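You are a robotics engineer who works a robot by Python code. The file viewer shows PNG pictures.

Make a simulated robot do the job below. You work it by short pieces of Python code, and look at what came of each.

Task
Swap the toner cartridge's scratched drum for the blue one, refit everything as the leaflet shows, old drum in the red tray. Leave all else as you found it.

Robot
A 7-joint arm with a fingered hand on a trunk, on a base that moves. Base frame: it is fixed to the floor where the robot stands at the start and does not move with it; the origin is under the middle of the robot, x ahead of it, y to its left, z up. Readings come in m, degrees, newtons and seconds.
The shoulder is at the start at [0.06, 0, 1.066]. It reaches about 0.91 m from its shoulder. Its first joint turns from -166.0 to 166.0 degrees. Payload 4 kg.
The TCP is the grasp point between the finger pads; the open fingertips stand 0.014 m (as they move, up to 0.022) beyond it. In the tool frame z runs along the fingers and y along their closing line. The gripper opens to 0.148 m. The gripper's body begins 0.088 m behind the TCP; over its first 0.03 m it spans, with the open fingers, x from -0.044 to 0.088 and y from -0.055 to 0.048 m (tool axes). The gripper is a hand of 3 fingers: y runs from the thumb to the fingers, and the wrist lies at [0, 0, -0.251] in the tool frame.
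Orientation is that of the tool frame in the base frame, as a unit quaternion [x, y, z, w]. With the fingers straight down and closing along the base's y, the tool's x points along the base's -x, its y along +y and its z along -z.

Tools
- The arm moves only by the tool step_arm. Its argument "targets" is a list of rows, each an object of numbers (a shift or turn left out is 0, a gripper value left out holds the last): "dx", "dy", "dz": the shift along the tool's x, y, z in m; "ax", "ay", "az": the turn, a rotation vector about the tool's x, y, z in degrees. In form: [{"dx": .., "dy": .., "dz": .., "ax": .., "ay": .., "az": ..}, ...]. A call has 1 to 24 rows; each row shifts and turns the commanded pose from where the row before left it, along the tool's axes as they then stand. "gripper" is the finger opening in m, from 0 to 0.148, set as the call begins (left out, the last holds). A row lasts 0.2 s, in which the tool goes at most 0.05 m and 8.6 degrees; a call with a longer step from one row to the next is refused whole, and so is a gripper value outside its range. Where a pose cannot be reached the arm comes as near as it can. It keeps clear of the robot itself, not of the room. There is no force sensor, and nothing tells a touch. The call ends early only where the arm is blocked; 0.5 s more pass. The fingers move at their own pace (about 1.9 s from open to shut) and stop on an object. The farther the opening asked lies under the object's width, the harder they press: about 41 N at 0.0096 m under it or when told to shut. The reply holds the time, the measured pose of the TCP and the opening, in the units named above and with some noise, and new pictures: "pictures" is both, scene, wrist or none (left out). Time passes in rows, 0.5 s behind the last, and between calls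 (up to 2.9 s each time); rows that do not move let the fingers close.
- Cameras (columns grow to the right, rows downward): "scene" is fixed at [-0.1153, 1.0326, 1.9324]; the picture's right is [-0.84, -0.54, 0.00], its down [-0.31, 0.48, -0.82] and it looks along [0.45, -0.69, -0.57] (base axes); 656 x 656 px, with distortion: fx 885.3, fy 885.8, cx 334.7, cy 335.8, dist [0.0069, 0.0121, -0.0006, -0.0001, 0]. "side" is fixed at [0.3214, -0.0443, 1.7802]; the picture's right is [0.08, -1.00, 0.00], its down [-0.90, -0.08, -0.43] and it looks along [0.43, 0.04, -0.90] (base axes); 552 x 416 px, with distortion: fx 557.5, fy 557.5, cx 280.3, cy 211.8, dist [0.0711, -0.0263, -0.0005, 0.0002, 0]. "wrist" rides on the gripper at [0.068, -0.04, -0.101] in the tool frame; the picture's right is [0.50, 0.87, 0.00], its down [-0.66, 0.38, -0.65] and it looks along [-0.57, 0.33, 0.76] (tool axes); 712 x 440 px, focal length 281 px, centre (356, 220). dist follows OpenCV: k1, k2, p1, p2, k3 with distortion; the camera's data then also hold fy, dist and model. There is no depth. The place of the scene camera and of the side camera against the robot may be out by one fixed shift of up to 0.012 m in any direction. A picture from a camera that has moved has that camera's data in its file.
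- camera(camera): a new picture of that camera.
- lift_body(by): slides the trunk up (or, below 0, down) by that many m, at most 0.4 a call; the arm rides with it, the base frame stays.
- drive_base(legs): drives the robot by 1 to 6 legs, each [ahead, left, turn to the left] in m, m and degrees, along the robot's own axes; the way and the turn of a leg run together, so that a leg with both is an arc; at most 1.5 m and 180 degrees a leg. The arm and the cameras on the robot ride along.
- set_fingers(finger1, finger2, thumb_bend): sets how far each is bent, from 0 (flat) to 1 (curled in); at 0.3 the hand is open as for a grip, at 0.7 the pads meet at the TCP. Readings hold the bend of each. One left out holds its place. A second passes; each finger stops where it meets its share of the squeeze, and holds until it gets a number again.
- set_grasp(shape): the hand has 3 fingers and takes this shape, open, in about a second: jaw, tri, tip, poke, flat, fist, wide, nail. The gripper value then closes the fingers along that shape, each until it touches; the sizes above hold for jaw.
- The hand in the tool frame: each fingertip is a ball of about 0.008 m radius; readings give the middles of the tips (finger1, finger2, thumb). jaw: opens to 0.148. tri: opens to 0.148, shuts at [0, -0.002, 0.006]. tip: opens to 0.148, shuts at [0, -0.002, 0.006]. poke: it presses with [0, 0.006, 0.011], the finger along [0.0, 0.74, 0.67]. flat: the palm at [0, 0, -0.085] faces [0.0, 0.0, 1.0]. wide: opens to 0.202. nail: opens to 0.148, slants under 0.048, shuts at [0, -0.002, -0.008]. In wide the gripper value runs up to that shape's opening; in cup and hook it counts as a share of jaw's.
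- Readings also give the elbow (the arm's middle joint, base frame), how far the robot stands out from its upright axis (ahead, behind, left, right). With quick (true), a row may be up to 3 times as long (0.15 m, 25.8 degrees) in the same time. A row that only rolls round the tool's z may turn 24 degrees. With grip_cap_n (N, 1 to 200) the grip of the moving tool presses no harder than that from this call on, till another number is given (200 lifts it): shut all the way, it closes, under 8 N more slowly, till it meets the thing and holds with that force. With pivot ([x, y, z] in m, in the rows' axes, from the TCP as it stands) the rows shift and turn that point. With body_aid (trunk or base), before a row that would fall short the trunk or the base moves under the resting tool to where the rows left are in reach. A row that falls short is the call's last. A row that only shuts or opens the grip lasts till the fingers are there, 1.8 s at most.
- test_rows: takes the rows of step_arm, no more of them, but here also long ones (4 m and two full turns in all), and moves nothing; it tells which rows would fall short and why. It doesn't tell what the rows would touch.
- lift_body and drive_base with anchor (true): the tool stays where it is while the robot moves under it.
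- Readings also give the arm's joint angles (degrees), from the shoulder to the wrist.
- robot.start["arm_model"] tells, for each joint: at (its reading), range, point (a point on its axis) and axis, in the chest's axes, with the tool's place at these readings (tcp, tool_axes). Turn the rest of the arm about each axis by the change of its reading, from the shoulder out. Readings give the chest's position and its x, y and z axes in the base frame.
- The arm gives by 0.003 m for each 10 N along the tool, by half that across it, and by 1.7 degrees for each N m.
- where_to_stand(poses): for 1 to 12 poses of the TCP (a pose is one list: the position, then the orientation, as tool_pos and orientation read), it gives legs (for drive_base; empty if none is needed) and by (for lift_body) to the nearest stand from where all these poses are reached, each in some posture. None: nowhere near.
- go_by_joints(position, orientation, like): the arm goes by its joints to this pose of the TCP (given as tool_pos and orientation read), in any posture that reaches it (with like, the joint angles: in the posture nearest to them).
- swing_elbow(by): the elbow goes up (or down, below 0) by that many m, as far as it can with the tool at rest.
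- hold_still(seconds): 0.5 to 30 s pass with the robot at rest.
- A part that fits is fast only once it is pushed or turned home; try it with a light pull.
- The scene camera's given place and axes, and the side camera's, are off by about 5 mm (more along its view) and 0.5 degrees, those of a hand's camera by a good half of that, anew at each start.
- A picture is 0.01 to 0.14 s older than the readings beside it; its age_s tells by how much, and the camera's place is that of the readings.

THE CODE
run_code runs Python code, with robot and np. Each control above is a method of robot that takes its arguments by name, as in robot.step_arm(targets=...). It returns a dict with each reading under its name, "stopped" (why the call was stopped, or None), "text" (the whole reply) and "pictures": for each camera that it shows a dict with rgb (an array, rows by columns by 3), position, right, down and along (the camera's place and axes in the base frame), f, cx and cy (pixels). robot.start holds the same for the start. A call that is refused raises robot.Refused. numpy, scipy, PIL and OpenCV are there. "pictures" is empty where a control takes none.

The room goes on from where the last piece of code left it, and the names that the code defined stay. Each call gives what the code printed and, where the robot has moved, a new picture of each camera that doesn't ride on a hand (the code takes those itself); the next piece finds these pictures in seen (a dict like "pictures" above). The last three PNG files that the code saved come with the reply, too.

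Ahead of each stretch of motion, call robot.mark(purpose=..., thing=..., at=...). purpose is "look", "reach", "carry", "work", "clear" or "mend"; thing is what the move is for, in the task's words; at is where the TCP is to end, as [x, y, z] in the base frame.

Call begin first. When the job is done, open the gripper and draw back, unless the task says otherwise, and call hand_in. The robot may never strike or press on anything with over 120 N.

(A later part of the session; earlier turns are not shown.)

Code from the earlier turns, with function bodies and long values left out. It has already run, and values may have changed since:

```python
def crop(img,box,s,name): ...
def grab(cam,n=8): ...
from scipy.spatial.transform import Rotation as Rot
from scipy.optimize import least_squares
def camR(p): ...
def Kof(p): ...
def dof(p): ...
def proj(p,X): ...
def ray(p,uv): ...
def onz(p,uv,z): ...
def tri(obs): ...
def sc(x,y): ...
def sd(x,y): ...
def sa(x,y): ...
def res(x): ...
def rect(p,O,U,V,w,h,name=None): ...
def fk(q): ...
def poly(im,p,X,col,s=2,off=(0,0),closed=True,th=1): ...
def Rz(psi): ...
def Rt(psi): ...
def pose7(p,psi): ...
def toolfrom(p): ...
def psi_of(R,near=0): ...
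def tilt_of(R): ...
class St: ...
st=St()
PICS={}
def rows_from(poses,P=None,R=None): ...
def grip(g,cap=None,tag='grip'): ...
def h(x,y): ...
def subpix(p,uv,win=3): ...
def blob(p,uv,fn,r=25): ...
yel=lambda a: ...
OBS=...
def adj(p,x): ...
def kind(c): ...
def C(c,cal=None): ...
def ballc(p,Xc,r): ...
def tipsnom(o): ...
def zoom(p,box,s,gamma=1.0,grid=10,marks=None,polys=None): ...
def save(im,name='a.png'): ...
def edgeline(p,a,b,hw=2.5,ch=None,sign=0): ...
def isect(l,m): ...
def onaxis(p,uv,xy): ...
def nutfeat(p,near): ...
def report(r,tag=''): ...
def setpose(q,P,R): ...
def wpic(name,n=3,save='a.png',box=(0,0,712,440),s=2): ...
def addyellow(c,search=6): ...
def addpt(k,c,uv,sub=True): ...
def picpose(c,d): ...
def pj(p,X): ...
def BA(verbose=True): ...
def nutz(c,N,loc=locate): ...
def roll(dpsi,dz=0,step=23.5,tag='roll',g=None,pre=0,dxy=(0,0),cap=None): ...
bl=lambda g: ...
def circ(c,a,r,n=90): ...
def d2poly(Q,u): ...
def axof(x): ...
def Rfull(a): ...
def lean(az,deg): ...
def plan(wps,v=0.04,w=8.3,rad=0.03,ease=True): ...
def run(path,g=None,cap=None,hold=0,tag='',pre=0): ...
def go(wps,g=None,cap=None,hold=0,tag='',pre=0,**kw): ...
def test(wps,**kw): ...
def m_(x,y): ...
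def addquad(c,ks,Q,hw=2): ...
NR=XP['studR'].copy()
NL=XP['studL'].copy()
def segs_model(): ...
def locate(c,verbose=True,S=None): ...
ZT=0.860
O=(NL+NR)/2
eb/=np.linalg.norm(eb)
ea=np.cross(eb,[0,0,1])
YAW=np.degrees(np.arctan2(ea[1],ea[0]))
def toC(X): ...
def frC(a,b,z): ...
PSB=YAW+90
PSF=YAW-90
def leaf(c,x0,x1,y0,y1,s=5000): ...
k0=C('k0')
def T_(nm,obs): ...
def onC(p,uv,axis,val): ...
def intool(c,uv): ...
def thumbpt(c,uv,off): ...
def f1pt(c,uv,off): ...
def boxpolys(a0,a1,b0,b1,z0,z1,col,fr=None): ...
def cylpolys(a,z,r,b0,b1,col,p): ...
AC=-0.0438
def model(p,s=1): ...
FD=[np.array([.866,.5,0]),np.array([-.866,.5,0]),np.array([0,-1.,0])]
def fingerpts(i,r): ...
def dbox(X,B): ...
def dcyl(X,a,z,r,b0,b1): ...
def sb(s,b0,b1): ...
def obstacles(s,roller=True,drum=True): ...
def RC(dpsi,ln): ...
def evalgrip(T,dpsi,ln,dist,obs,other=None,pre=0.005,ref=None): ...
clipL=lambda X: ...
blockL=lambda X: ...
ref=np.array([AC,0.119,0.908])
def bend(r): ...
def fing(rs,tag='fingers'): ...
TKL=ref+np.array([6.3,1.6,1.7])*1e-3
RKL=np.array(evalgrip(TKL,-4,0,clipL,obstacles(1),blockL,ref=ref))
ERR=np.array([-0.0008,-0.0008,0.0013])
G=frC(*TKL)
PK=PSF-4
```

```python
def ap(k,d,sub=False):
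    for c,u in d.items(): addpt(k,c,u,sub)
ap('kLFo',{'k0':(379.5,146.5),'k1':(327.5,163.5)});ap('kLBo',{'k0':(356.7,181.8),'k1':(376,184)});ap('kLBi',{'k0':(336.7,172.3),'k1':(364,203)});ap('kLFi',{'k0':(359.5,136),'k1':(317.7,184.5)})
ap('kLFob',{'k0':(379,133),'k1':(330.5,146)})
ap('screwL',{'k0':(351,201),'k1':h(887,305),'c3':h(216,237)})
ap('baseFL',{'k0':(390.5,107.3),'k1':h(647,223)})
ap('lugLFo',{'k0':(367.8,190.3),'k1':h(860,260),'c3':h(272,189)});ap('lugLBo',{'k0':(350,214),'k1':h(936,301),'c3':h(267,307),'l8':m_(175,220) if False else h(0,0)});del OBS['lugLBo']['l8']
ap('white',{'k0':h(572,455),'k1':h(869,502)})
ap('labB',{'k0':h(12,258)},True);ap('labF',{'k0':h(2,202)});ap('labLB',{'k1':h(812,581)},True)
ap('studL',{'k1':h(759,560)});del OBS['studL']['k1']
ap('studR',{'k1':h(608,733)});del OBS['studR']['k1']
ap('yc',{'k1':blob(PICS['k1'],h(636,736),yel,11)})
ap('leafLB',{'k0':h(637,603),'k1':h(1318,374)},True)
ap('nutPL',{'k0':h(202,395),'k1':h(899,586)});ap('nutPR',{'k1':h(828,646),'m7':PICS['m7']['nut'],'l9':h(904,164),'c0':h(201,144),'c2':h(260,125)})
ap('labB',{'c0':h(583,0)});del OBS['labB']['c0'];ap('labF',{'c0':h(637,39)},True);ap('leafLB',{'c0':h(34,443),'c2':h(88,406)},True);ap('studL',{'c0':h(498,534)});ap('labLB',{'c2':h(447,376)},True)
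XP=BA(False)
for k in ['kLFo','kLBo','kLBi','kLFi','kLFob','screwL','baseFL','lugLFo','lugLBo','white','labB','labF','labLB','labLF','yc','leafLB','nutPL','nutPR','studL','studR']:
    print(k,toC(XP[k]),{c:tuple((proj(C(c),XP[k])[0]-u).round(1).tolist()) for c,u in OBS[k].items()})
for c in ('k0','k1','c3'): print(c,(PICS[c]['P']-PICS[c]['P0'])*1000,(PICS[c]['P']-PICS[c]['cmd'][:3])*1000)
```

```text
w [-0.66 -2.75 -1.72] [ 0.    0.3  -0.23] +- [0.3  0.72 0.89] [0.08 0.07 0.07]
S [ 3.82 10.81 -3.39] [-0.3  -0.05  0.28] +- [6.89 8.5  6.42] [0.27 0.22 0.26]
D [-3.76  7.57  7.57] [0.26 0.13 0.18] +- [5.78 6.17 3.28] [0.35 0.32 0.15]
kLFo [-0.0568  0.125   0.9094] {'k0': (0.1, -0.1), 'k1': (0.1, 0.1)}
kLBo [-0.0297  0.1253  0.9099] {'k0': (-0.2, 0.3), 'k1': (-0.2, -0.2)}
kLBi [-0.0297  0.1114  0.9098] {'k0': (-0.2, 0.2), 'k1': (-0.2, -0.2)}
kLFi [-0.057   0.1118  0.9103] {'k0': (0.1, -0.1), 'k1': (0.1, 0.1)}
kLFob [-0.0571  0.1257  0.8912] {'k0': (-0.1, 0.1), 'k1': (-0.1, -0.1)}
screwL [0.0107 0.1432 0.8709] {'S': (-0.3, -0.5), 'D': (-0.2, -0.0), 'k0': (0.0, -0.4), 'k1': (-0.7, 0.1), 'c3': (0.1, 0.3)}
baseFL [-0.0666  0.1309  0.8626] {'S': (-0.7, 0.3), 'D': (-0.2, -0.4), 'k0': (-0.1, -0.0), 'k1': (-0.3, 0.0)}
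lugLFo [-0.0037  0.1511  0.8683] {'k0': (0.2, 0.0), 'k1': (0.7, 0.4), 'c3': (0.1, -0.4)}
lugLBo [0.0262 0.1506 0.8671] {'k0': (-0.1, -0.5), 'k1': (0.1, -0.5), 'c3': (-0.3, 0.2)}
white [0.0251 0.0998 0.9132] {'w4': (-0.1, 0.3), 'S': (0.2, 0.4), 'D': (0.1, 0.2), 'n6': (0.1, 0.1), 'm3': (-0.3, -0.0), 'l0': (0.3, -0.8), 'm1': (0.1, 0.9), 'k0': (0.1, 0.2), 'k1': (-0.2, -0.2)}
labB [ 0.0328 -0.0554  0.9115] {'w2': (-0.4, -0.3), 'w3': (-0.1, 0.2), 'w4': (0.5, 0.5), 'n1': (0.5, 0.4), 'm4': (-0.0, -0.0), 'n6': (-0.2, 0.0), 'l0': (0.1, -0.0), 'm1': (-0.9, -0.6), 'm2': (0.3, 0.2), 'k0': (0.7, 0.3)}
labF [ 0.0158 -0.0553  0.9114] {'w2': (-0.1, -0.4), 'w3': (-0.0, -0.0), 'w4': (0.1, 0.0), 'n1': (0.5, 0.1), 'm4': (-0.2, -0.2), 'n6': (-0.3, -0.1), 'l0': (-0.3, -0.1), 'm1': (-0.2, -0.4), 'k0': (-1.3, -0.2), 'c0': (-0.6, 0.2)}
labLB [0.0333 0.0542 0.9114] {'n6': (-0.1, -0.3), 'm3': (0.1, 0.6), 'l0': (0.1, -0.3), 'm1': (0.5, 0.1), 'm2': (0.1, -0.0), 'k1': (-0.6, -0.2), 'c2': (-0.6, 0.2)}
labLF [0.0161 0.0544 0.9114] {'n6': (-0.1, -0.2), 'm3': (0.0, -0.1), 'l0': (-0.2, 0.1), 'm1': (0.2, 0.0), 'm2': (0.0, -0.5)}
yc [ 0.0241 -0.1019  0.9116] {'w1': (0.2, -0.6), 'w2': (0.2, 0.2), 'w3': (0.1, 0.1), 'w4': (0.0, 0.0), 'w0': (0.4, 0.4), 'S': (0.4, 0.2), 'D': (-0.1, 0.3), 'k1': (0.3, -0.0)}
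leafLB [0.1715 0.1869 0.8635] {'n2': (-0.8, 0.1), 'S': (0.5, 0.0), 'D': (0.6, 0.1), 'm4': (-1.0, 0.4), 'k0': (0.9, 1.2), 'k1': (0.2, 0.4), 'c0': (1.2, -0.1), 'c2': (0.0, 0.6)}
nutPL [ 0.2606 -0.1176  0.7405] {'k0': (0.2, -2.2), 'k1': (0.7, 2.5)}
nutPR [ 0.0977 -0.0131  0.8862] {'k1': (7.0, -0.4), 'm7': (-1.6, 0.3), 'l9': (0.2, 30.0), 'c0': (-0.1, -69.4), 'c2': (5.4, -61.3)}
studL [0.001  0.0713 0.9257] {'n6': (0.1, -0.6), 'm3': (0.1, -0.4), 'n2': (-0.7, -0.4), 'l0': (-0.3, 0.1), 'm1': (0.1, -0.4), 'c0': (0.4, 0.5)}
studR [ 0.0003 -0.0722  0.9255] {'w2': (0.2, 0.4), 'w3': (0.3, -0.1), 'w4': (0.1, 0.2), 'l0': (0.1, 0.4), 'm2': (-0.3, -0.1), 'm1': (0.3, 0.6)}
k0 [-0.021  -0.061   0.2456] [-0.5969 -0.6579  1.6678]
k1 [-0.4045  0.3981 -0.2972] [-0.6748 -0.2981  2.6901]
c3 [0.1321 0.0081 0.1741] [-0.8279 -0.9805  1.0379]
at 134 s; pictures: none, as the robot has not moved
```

```python
del OBS['nutPL'];OBS['nutPR']={'k1':h(828,646),'m7':PICS['m7']['nut'],'l9':h(904,164),'k0':h(202,395)}
OBS['nutPL']={'k1':h(899,586),'c0':h(201,144),'c2':h(260,125)}
del OBS['labF']['k0']
XP=BA(False)
def setframe():
    global O,ea,eb,YAW,NL,NR,PSF,PSB
    NL=XP['studL'].copy();NR=XP['studR'].copy()
    O=(NL+NR)/2;O[2]=0
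    e1_=(XP['labLB']+XP['labLF']-XP['labB']-XP['labF'])/2;e2_=NL-NR;e3_=XP['screwL']-XP['screwR']
    eb=e1_+e2_+e3_;eb[2]=0;eb/=np.linalg.norm(eb);ea=np.cross(eb,[0,0,1]);YAW=np.degrees(np.arctan2(ea[1],ea[0]));PSF=YAW-90;PSB=YAW+90;print(O,YAW)
setframe()
for k in ['kLFo','kLBo','kLBi','kLFi','kLFob','screwL','screwR','baseFL','white','labB','labLB','yc','nutPL','nutPR','studL','studR']:
    print(k,toC(XP[k]),XP[k],{c:tuple((proj(C(c),XP[k])[0]-u).round(1).tolist()) for c,u in OBS[k].items()} if 'nut' in k else '')
def fitcyl(obs,x0,fixr=None):
    def f(x):
        out=[]
        for c,u in obs:
            p=C(c);d=ray(p,u);o=toC(p['position']);d2=np.array([d@ea,d[2]]);d2/=np.linalg.norm(d2);v=np.array([x[0]-o[0],x[1]-o[2]])
            out.append(abs(v[0]*d2[1]-v[1]*d2[0])-x[2])
        return np.array(out)*1000
    o=least_squares(f,x0,x_scale=1e-3);print(o.x,o.fun.round(2));return o.x
fitcyl([('k0',(329.3,125)),('k0',(321.5,143.3)),('k0',(230,71.3)),('k0',(230,97.7)),('k1',(322.8,199)),('k1',(340,205)),('k1',(298,250)),('k1',(316,250))],[AC,0.9,0.006])
fitcyl([('k0',(342.5,107)),('k0',(239,50)),('k0',(332.5,145.5)),('k1',(290,223.5)),('k1',(316.5,177)),('k1',(347.3,198.5)),('k1',(318,250))],[AC,0.882,0.012])
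fitcyl([('k0',(327,132.2)),('k0',(324.5,139.3)),('k1',(329.3,201)),('k1',(336.5,203))],[AC,0.9,0.0025])
```

```text
w [-0.69 -2.7  -1.66] [ 0.01  0.3  -0.19] +- [0.28 0.6  0.75] [0.07 0.07 0.07]
S [ 3.72 10.78 -3.27] [-0.29 -0.05  0.27] +- [6.89 8.34 6.53] [0.26 0.22 0.25]
D [-3.82  7.58  7.6 ] [0.27 0.12 0.17] +- [5.8  6.22 3.23] [0.36 0.32 0.15]
[0.7439 0.005  0.    ] 4.436920662756894
kLFo [-0.0578  0.1251  0.9096] [0.6766 0.1253 0.9096] 
kLBo [-0.0307  0.1256  0.91  ] [0.7036 0.1278 0.91  ] 
kLBi [-0.0307  0.1117  0.9101] [0.7047 0.1139 0.9101] 
kLFi [-0.0579  0.1119  0.9105] [0.6775 0.1121 0.9105] 
kLFob [-0.0581  0.1258  0.8915] [0.6763 0.1259 0.8915] 
screwL [0.0096 0.1435 0.8709] [0.7424 0.1488 0.8709] 
screwR [ 0.0097 -0.1431  0.8693] [ 0.7647 -0.137   0.8693] 
baseFL [-0.0676  0.131   0.8629] [0.6664 0.1304 0.8629] 
white [0.0241 0.1003 0.9134] [0.7602 0.1068 0.9134] 
labB [ 0.0324 -0.0548  0.9116] [ 0.7805 -0.0471  0.9116] 
labLB [0.0325 0.0548 0.9116] [0.7721 0.0621 0.9116] 
yc [ 0.0239 -0.1014  0.9116] [ 0.7755 -0.0942  0.9116] 
nutPL [0.1059 0.0265 0.8725] [0.8474 0.0396 0.8725] {'k1': (-0.3, -0.3), 'c0': (-0.1, 0.1), 'c2': (-0.0, -0.1)}
nutPR [ 0.1029 -0.033   0.8779] [ 0.8491 -0.0199  0.8779] {'k1': (-0.7, 2.6), 'm7': (-6.1, 0.8), 'l9': (0.2, 10.1), 'k0': (-1.1, 1.7)}
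studL [0.     0.0718 0.9258] [0.7384 0.0765 0.9258] 
studR [-0.     -0.0718  0.9256] [ 0.7494 -0.0666  0.9256] 
[-0.044   0.8988  0.0057] [ 0.22 -0.1   0.19  0.5   0.16 -0.68 -0.58  0.28]
[-0.0466  0.8873  0.012 ] [ 0.22 -0.87 -1.06  1.91 -1.24  0.35  0.69]
[-0.0439  0.8997  0.0022] [-0.01 -0.01  0.01  0.01]
at 134 s; pictures: none, as the robot has not moved
```

```python
del OBS['nutPR']
AC=-0.0442
ref=np.array([AC,0.1186,0.910]);TKL=ref+np.array([6.3,1.6,1.3])*1e-3;G=frC(*TKL);PK=PSF-4
ERR=np.array([-0.0006,-0.0006,0.0017])
go([(G-ERR,PK)],v=0.008)
_=wpic('k2');locate('k2');print((toC(PICS['k2']['P'])-TKL)*1000)
def model(p,s=1):
    return boxpolys(AC-0.0136,AC+0.0136,s*0.1117,s*0.1256,0.8913,0.910,(0,255,255))
save(zoom(C('k2'),(290,130,430,260),9,0.7,polys=model(C('k2'))),'b.png')
```

```text
(4 rows) t 134.7 stop None P [0.6967 0.1213 0.9113] psi -89.58 tilt [0.03 0.3 ] err mm [-0.7 -1.2  1.7] fk err [-0.7 -0.7  0.7] open 0.0289
   J [-21.4, 27.7, 26.7, 107.3, -15.9, 48.5, 55.7] tips [[0.0159, 0.0093, 0.0054], [-0.0181, 0.0113, 0.0063], [-0.0001, -0.0325, 0.0059]] chest z 1.0651
  located k2 [0.6972 0.121  0.9112] [ 0.5 -0.3 -0.1] n 109 med res 0.16 cmd err [-0.2 -1.5  1.6]
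[ 0.31   -0.9486 -0.051 ]
at 135 s; pictures: scene, side, a.png, b.png
```

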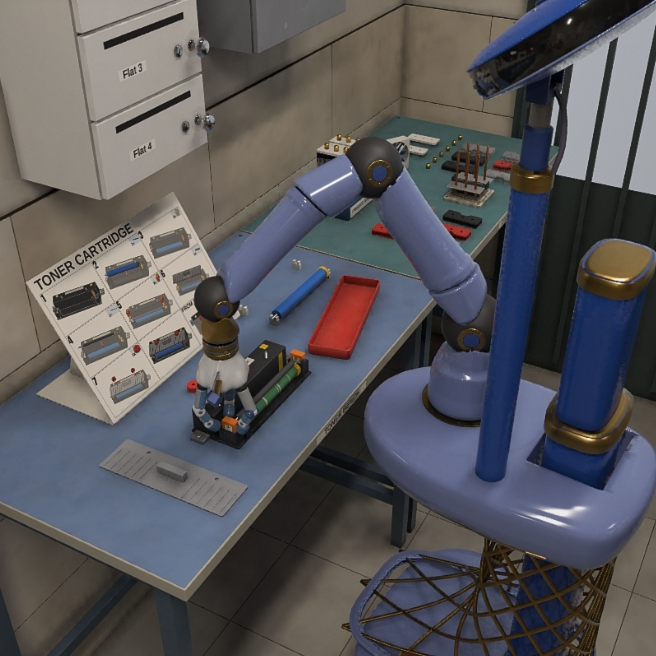

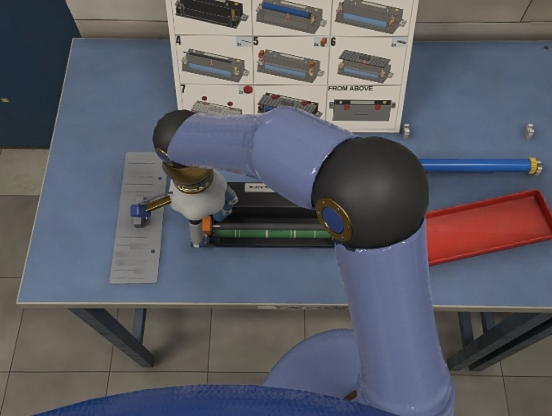

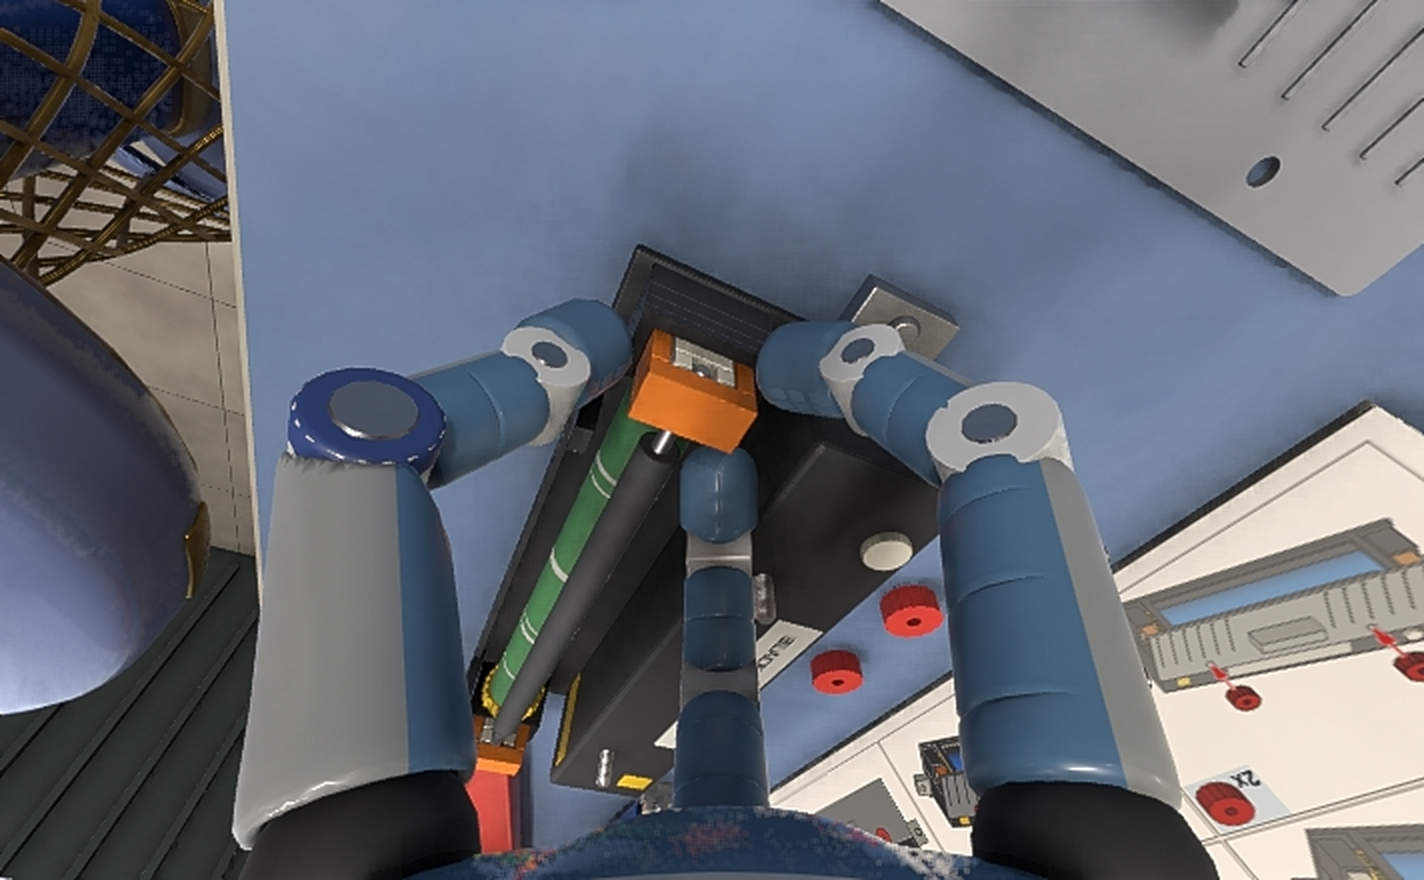

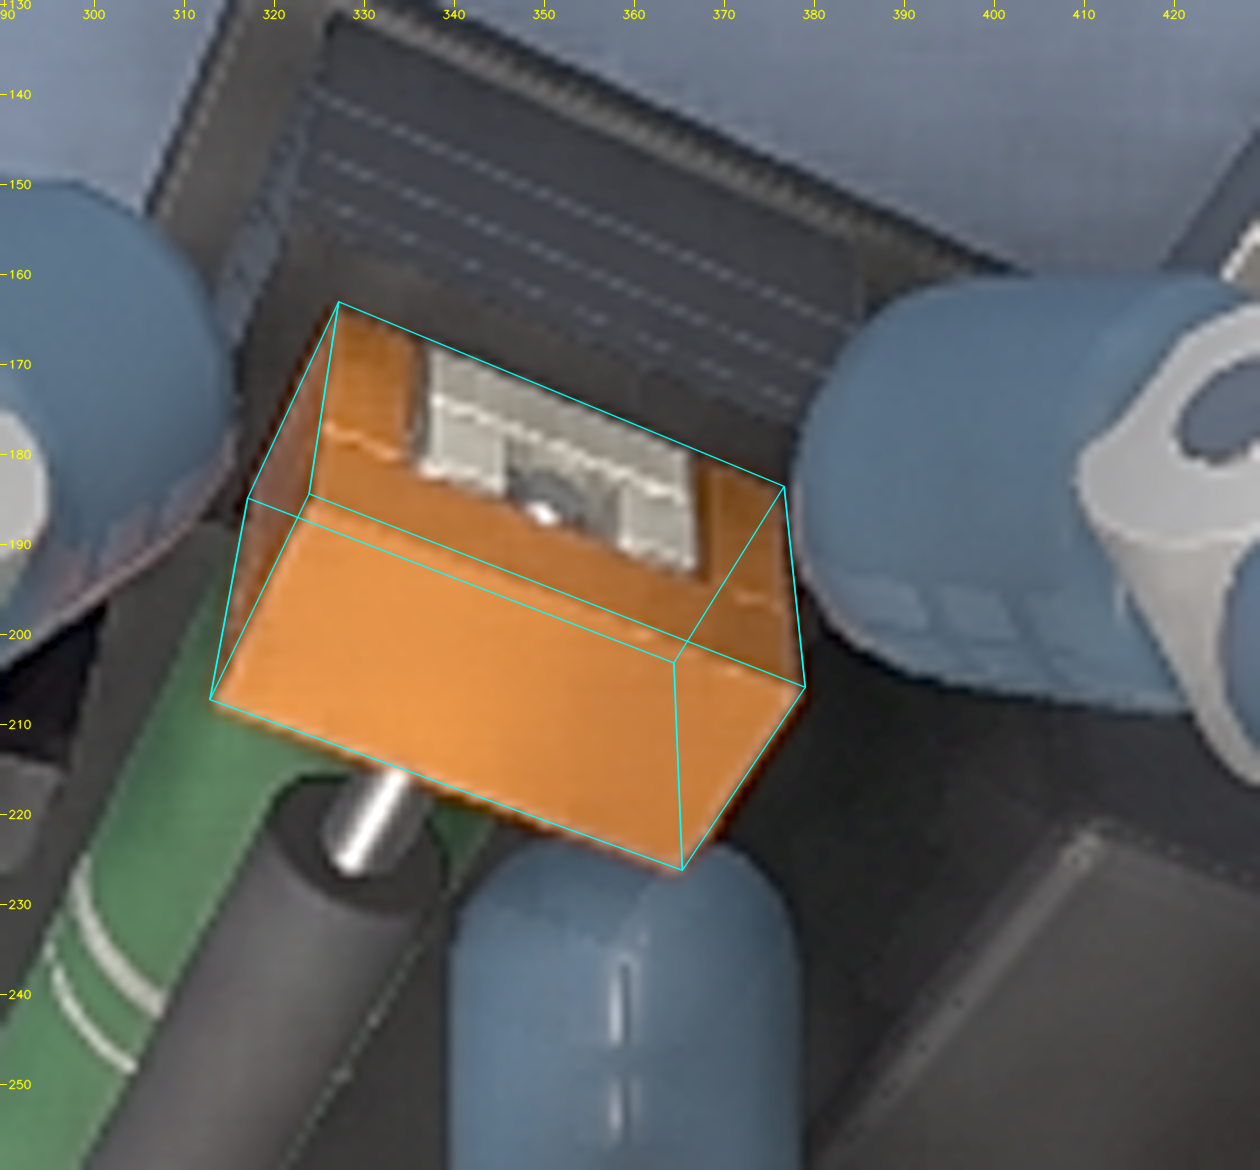

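```python
def clipD(s): return lambda X:dbox(X,(AC-0.0136,AC+0.0136,*sb(s,0.1117,0.1256),0.8913,0.910))
def blockD(s): return lambda X:dbox(X,(AC-0.0085,AC+0.0085,*sb(s,0.1125,0.125),0.885,0.904))
RKL=np.array(evalgrip(toC(PICS['k2']['P']),-4,0,clipD(1),obstacles(1),blockD(1),ref=ref))
fing(RKL-0.002)
_=wpic('k3',save=None);locate('k3');print((toC(PICS['k3']['P'])-TKL)*1000)
robot.mark(purpose="work",thing="left orange clip (pull off)",at=list(map(float,G+[0,0,0.025])))
go([(st.P+[0,0,0.008],PK)],v=0.002,ease=False)
_=wpic('k4',save=None);locate('k4')
save(np.hstack([zoom(C(c),(300,140,400,250),7,0.7,polys=model(C(c))) for c in ('k3','k4')]),'b.png')
```

```text
T [6.6 0.7 1.2] dpsi -4 lean 0 
   f0 r 14.1 (touch 16.8) ball [14.5 12.3 -5.8]  other 0.4
   f1 r 14.5 (touch 17.2) ball [ 13.  -12.4  -5.8] hop 1.6 roll 3.6 other -0.3
   f2 r 25.7 (touch 28.2) ball [-19.    2.4  -5.8]  other 2.5
fingers t 136.0 stop None P [0.6963 0.1212 0.9117] psi -89.57 tilt [0.04 0.3 ] err mm [-1.1 -1.3  2.1] fk err [-0.7 -0.4  1.4] open 0.018
   J [-21.4, 27.6, 26.7, 107.3, -15.8, 48.5, 55.7] tips [[0.0122, 0.0058, 0.0071], [-0.0135, 0.0074, 0.0072], [-0.0009, -0.0243, 0.0052]] chest z 1.0651
   bend [0.67, 0.66, 0.6] r [13.4652 15.391  24.3   ] asked [12.1 12.5 23.7]
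  located k3 [0.6968 0.1209 0.9115] [ 0.5 -0.4 -0.2] n 105 med res 0.13 cmd err [-0.6 -1.6  1.9]
[-0.0764 -1.0349  0.2379]
 (4 rows) t 137.2 stop None P [0.6972 0.1214 0.9194] psi -89.52 tilt [-0.01  0.28] err mm [-0.2 -1.1  1.8] fk err [-0.4  0.3  0.8] open 0.0227
   J [-21.2, 27.0, 27.0, 106.7, -15.3, 49.7, 55.3] tips [[0.0146, 0.0085, 0.0066], [-0.0124, 0.0074, 0.0057], [0.0001, -0.0263, 0.007]] chest z 1.0651
  located k4 [0.6972 0.1218 0.9196] [0.  0.4 0.3] n 109 med res 0.15 cmd err [-0.2 -0.7  2. ]
at 137 s; pictures: scene, side, b.png
```

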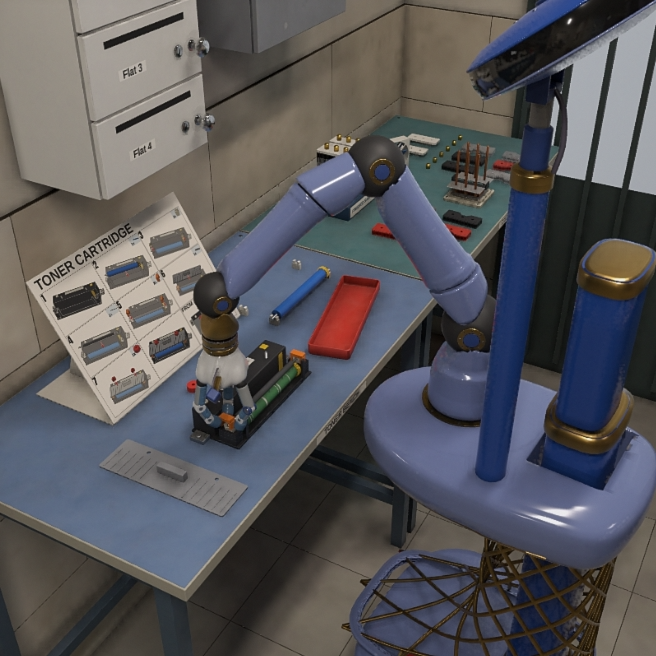

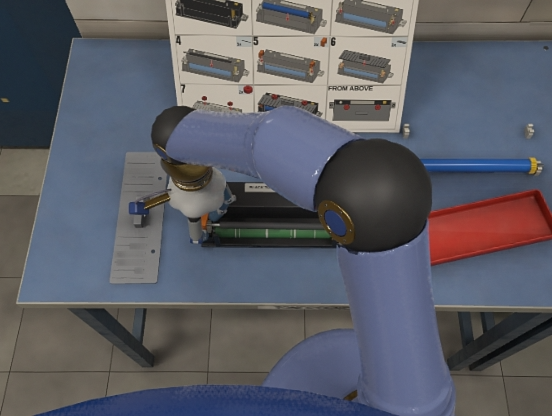

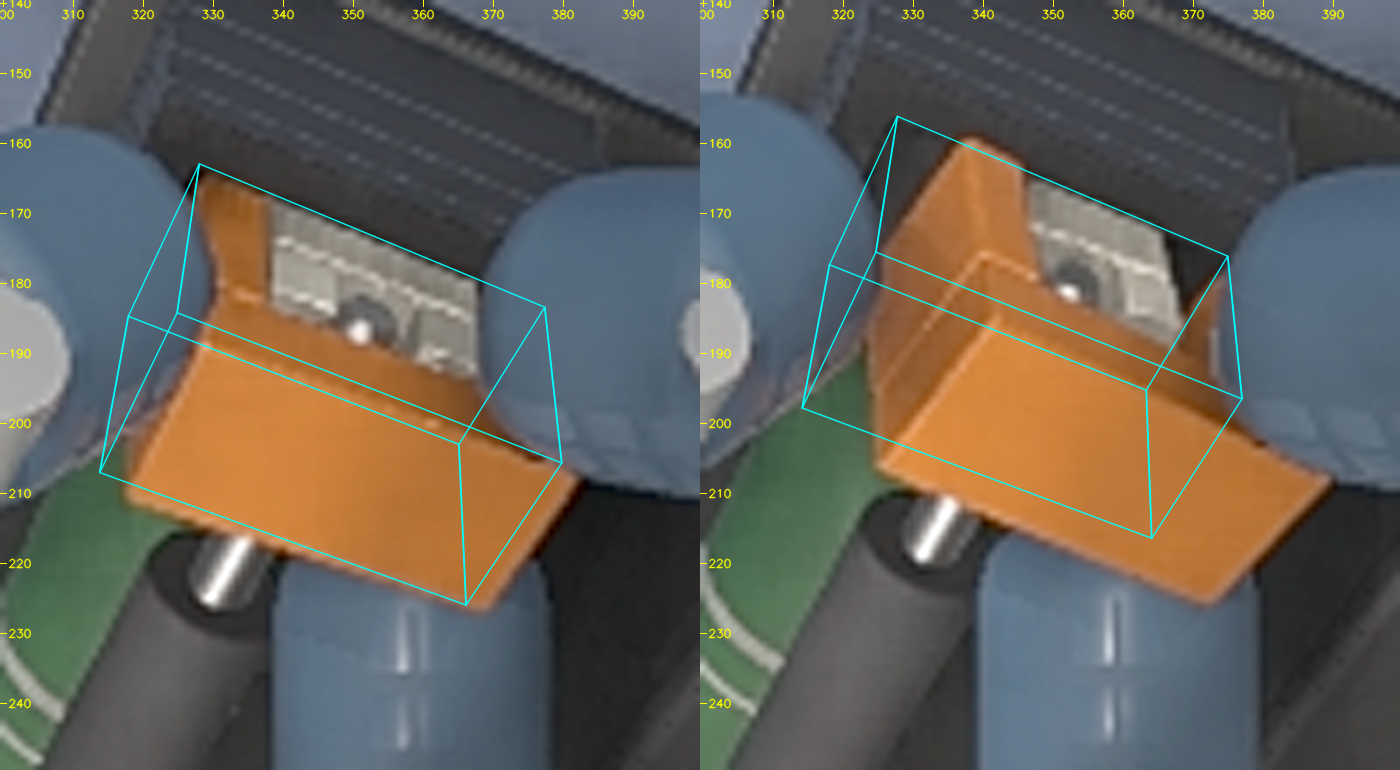

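```python
def pnp(c,model_pts,uvs,x0,prior=None,name=''):
    """pose in the cartridge frame: translation + rotvec"""
    p=C(c);M=np.array(model_pts,float);U=np.array(uvs,float)
    def X(x): return np.array([frC(*v) for v in Rot.from_rotvec(x[3:]).apply(M)+x[:3]])
    def f(x):
        r=(pj(p,X(x))-U).ravel()/0.5
        return r if prior is None else np.r_[r,(x-x0)/prior]
    o=least_squares(f,x0,x_scale=[1e-3]*3+[.02]*3)
    sd_=np.sqrt(np.diag(np.linalg.inv(o.jac.T@o.jac)))
    print(name,c,'pos',(o.x[:3]*1000).round(1),'rot',np.degrees(o.x[3:]).round(1),'+-',(sd_[:3]*1000).round(1),np.degrees(sd_[3:]).round(1),'res',(np.abs(o.fun[:2*len(M)])*.5).max().round(1))
    return o.x
def posed(x): return lambda a,b,z: frC(*(Rot.from_rotvec(x[3:]).apply([a,b,z])+x[:3]))
HA,HB,HC=0.0136,0.007,0.0187
x0=np.r_[AC,0.1186,0.910,0,0,0]
x2=pnp('k2',[(-HA,HB,0),(HA,HB,0),(HA,-HB,0),(-HA,-HB,0),(-HA,HB,-HC),(HA,HB,-HC)],[(323.8,185),(379,206.3),(365.3,226.6),(312.8,208),(327,163.5),(376.5,184)],x0)
x3=pnp('k3',[(-HA,HB,0),(HA,HB,0),(HA,-HB,0),(-HA,-HB,0),(-HA,HB,-HC)],[(328.5,188),(382.3,208.3),(368.7,227.3),(317.3,210.8),(328.2,164.2)],x0)
x4=pnp('k4',[(-HA,HB,0),(HA,HB,0),(HA,-HB,0),(-HA,-HB,0),(-HA,HB,-HC)],[(342,184),(389.7,208.5),(372.5,226.3),(324.7,206.5),(337,159)],x0)
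for c in ('k3','k4'):
    p=PICS[c];print(c,[((toC(p['P']+p['R']@t))*1000).round(1) for t in p['tips']])
q=wpic('k4b',save=None)
save(np.hstack([zoom(C('k4'),(305,145,400,240),8,0.7,polys=boxpolys(-HA,HA,-HB,HB,-HC,0,(0,255,255),posed(x4))),zoom(q,(305,145,400,240),8,0.7)]),'b.png')
S5=grab('scene',8);save(zoom(S5,(200,395,260,450),14,0.7,5),'c.png')
```

```text
k2 pos [-44.1 118.4 910.1] rot [-0.   0.2  0.1] +- [0.2 0.5 0.7] [0.8 0.7 0.6] res 0.1
 k3 pos [-42.6 118.6 911.2] rot [ 1.3  4.8 -1.3] +- [0.2 0.5 0.7] [1.  0.8 0.7] res 0.8
 k4 pos [-39.8 123.4 921. ] rot [ -0.4   9.6 -10.3] +- [0.2 0.5 0.8] [0.9 0.8 0.6] res 0.8
k3 [array([-31.3, 131. , 904.5]), array([-31.5, 105.2, 904.2]), array([-62.3, 120. , 906.3])]
k4 [array([-28. , 134.1, 913.1]), array([-31. , 107.2, 913.8]), array([-63.7, 122. , 912.6])]
at 137 s; pictures: b.png, c.png
```

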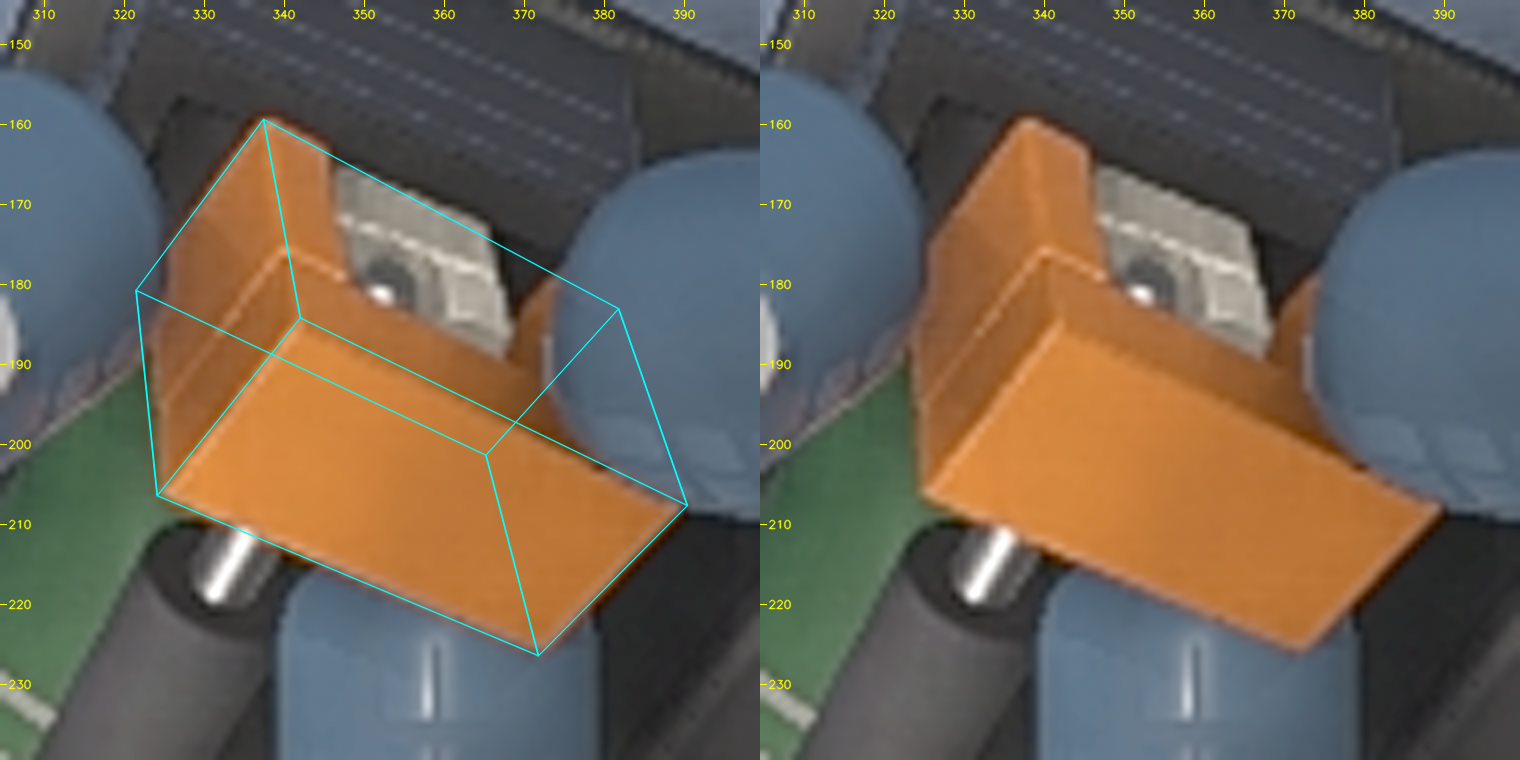

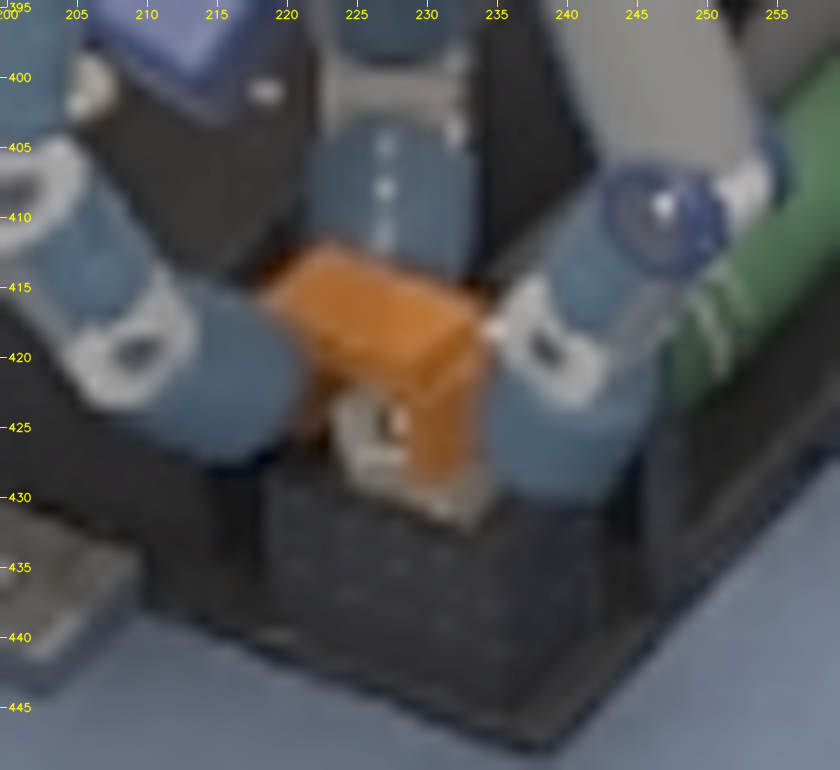

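```python
PKKL=np.array([0.838,0.108])
robot.mark(purpose="carry",thing="left orange clip, to the bench behind the cartridge",at=[PKKL[0],PKKL[1],0.879])
go([(st.P+[0,0,0.03],PK)],v=0.008)
_=wpic('k5',save=None);locate('k5');print(st.last['bend'])
save(np.hstack([zoom(C(c),(300,140,400,250),7,0.7) for c in ('k4','k5')]),'b.png')
save(zoom(C('k5'),(290,100,400,200),10,0.6),'c.png')
```

```text
(5 rows) t 138.7 stop None P [0.6962 0.1217 0.9501] psi -89.55 tilt [0.06 0.29] err mm [-1.2 -0.8  2.5] fk err [-0.8 -0.4  2.6] open 0.0213
   J [-18.9, 24.4, 29.8, 105.0, -14.4, 54.2, 54.7] tips [[0.0135, 0.0091, 0.007], [-0.0124, 0.0074, 0.0057], [-0.0007, -0.025, 0.006]] chest z 1.0668
  located k5 [0.6967 0.1215 0.9499] [ 0.5 -0.2 -0.2] n 109 med res 0.17 cmd err [-0.8 -0.9  2.3]
[0.65, 0.67, 0.61]
at 139 s; pictures: scene, side, b.png, c.png
```

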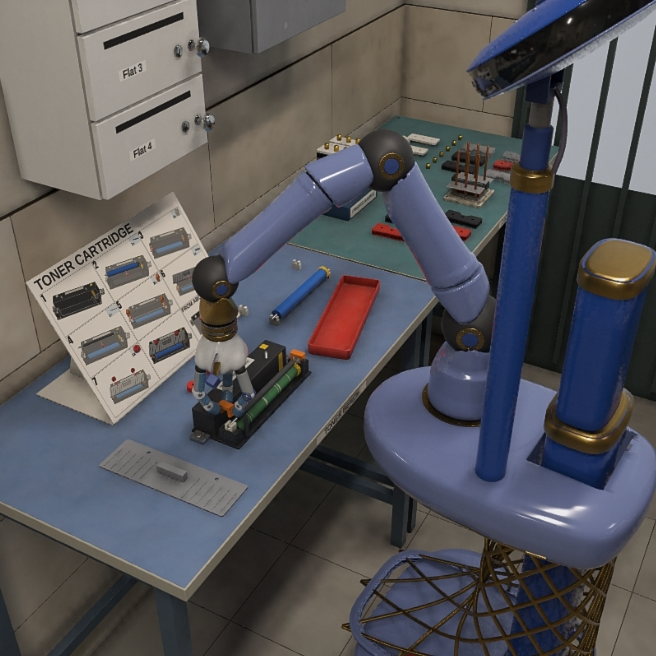

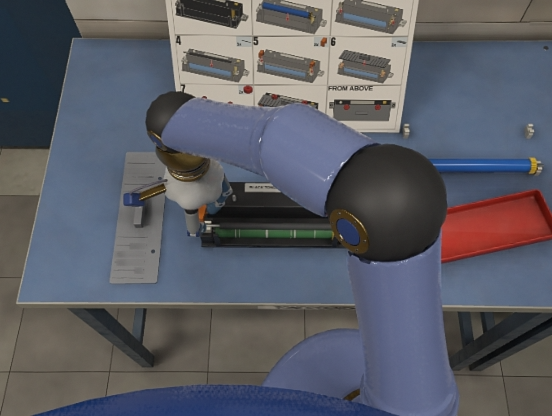

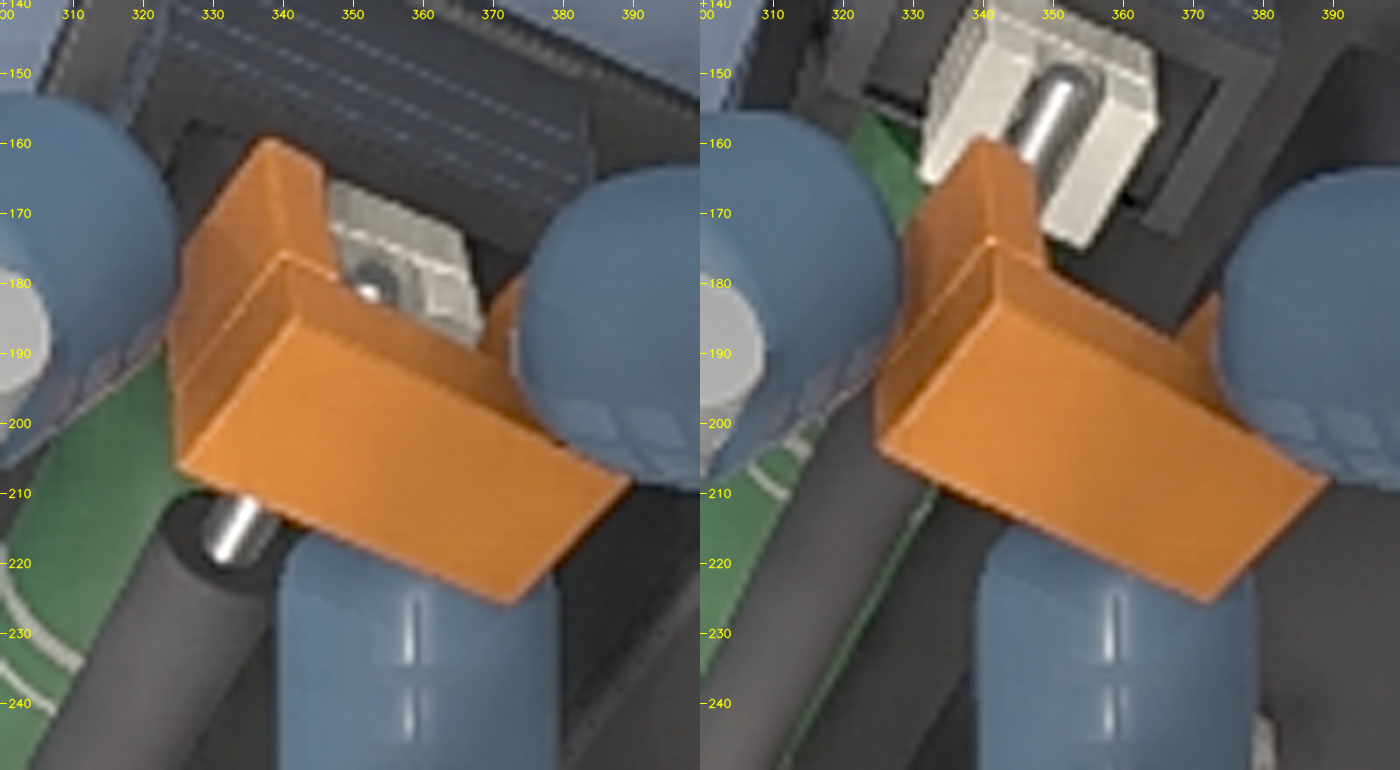

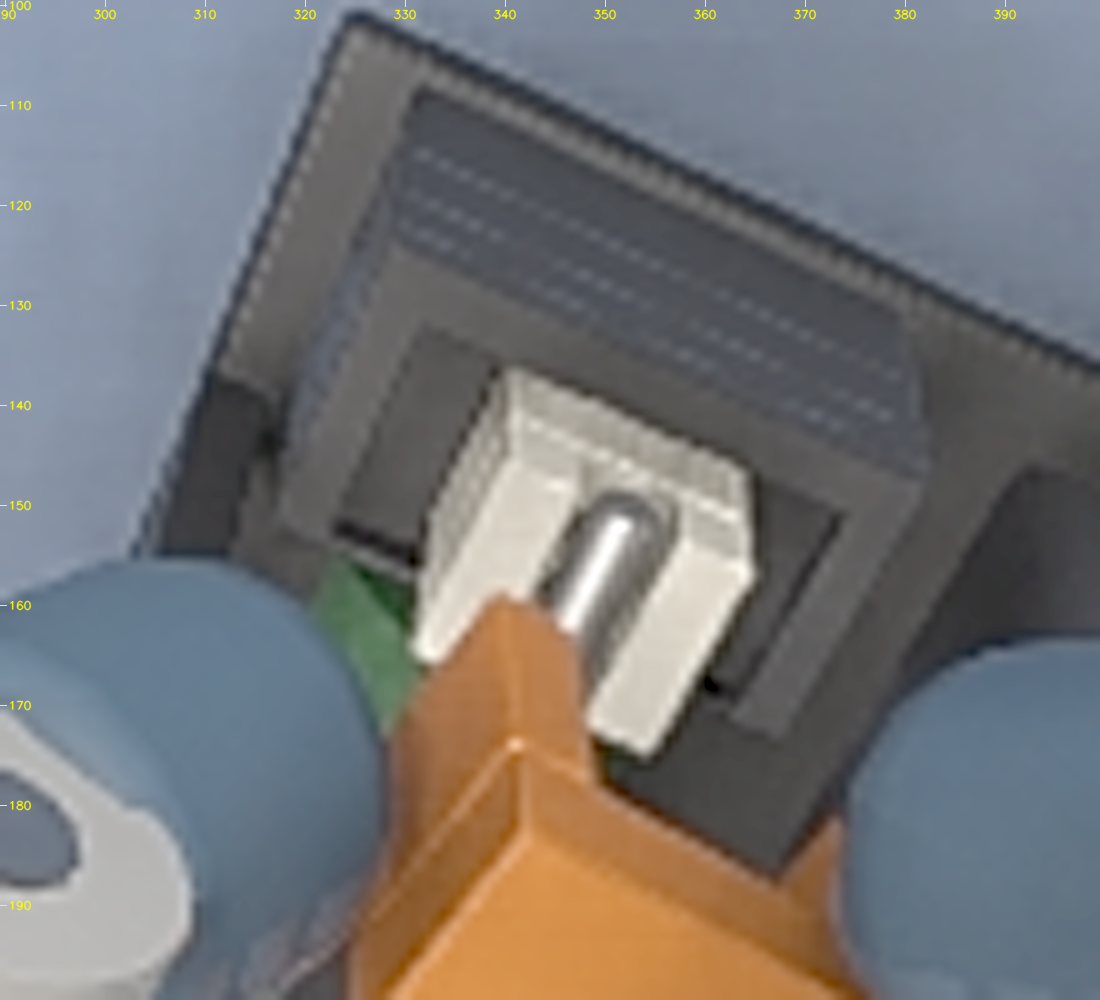

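```python
def inhand(c,x):
    p=PICS[c];Rw=Rz(YAW)@Rot.from_rotvec(x[3:]).as_matrix();Xw=frC(*x[:3])
    return p['R'].T@(Xw-p['P']),p['R'].T@Rw
def handfor(ih,Xw,Rw,near):
    """hand pose (xyz,psi,tilt) that puts the held part at Xw,Rw"""
    R=Rw@ih[1].T;P=Xw-R@ih[0]
    z=-R[:,2];ax=np.cross([0,0,1],z);s=np.linalg.norm(ax);tv=ax/max(s,1e-12)*np.degrees(np.arctan2(s,z[2]))
    Rr=Rot.from_rotvec(tv,degrees=True).as_matrix().T@R
    return P,psi_of(Rr,near),tv[:2]
for hc in (0.0187,0.0205,0.022):
    x5=pnp('k5',[(-HA,HB,0),(HA,HB,0),(HA,-HB,0),(-HA,-HB,0),(-HA,HB,-hc)],[(342,182),(389.5,208.3),(372,226.2),(324.7,203.8),(340,158.8)],np.r_[AC,0.12,0.95,0,0,0],name=str(hc))
k5=C('k5')
print('block top',[onC(k5,u,2,0.904) for u in [(341,145.5),(365,156.5),(354,175.3),(331,165)]])
print('wall top',[onC(k5,u,2,0.8915) for u in [(328.5,124),(382,147.5),(367,173.5),(317.5,151.5)]])
print('recess',[onC(k5,u,2,0.8915) for u in [(332,132),(374,151),(363,171),(323,152.5)]])
save(zoom(k5,(305,145,400,240),10,0.7,polys=boxpolys(-HA,HA,-HB,HB,-0.0205,0,(0,255,255),posed(x5))),'b.png')
```

```text
0.0187 k5 pos [-39.9 122.2 948.9] rot [  0.    5.4 -10.3] +- [0.2 0.5 0.8] [1.  0.8 0.6] res 0.5
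0.0205 k5 pos [-39.4 121.1 947.4] rot [-1.5  4.2 -9.7] +- [0.2 0.5 0.8] [0.9 0.8 0.6] res 0.3
0.022 k5 pos [-39.  120.3 946.3] rot [-2.8  3.3 -9.3] +- [0.2 0.5 0.8] [0.9 0.8 0.6] res 0.6
block top [array([-0.0518,  0.1256,  0.904 ]), array([-0.0365,  0.1253,  0.904 ]), array([-0.0369,  0.1112,  0.904 ]), array([-0.0521,  0.1117,  0.904 ])]
wall top [array([-0.0617,  0.129 ,  0.8915]), array([-0.0266,  0.1296,  0.8915]), array([-0.0265,  0.1092,  0.8915]), array([-0.0613,  0.1099,  0.8915])]
recess [array([-0.058 ,  0.1254,  0.8915]), array([-0.0299,  0.1254,  0.8915]), array([-0.0297,  0.1098,  0.8915]), array([-0.058 ,  0.1108,  0.8915])]
at 139 s; pictures: b.png
```

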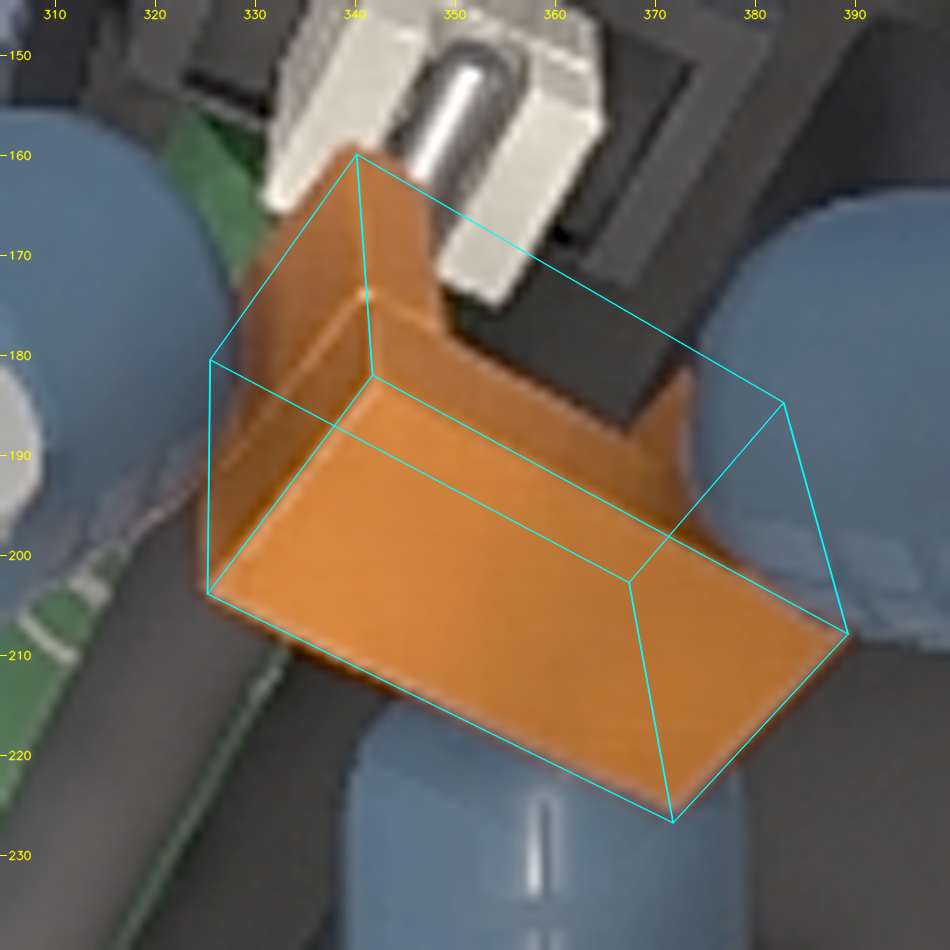

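```python
HC=0.0203
x5=pnp('k5',[(-HA,HB,0),(HA,HB,0),(HA,-HB,0),(-HA,-HB,0),(-HA,HB,-HC)],[(342,182),(389.5,208.3),(372,226.2),(324.7,203.8),(340,158.8)],np.r_[AC,0.12,0.95,0,0,0])
ih=inhand('k5',x5);PKKL=np.array([0.845,0.108])
P_,ps,tl=handfor(ih,np.r_[PKKL,ZT+HC],Rz(YAW),PK);print(P_,ps,tl)
ERR=np.array([-0.0007,-0.0008,0.0018]);E_=P_-ERR
go([((E_[0],E_[1],0.956),ps,None,tl),(E_+[0,0,0.008],ps,0.02,tl),(E_,ps,0.004,tl)],rad=0.025)
_=wpic('k6');
save(np.hstack([zoom(C(c),(300,140,400,250),7,0.7) for c in ('k5','k6')]),'b.png')
```

```text
k5 pos [-39.5 121.2 947.5] rot [-1.4  4.4 -9.8] +- [0.2 0.5 0.8] [0.9 0.8 0.6] res 0.3
[0.8465 0.107  0.8828] -79.73601963471815 [ 2.4097 -4.0711]
 (10 rows) t 140.9 stop None P [0.8451 0.1074 0.883 ] psi -79.54 tilt [3.9 2.3] err mm [-2.1 -0.4  2. ] fk err [-1.2  0.5  2.5] open 0.0214
   J [-15.1, 43.7, 24.5, 85.0, -21.7, 51.3, 35.7] tips [[0.0135, 0.0091, 0.007], [-0.0124, 0.0074, 0.0057], [-0.0007, -0.025, 0.006]] chest z 1.0668
at 141 s; pictures: scene, side, a.png, b.png
```

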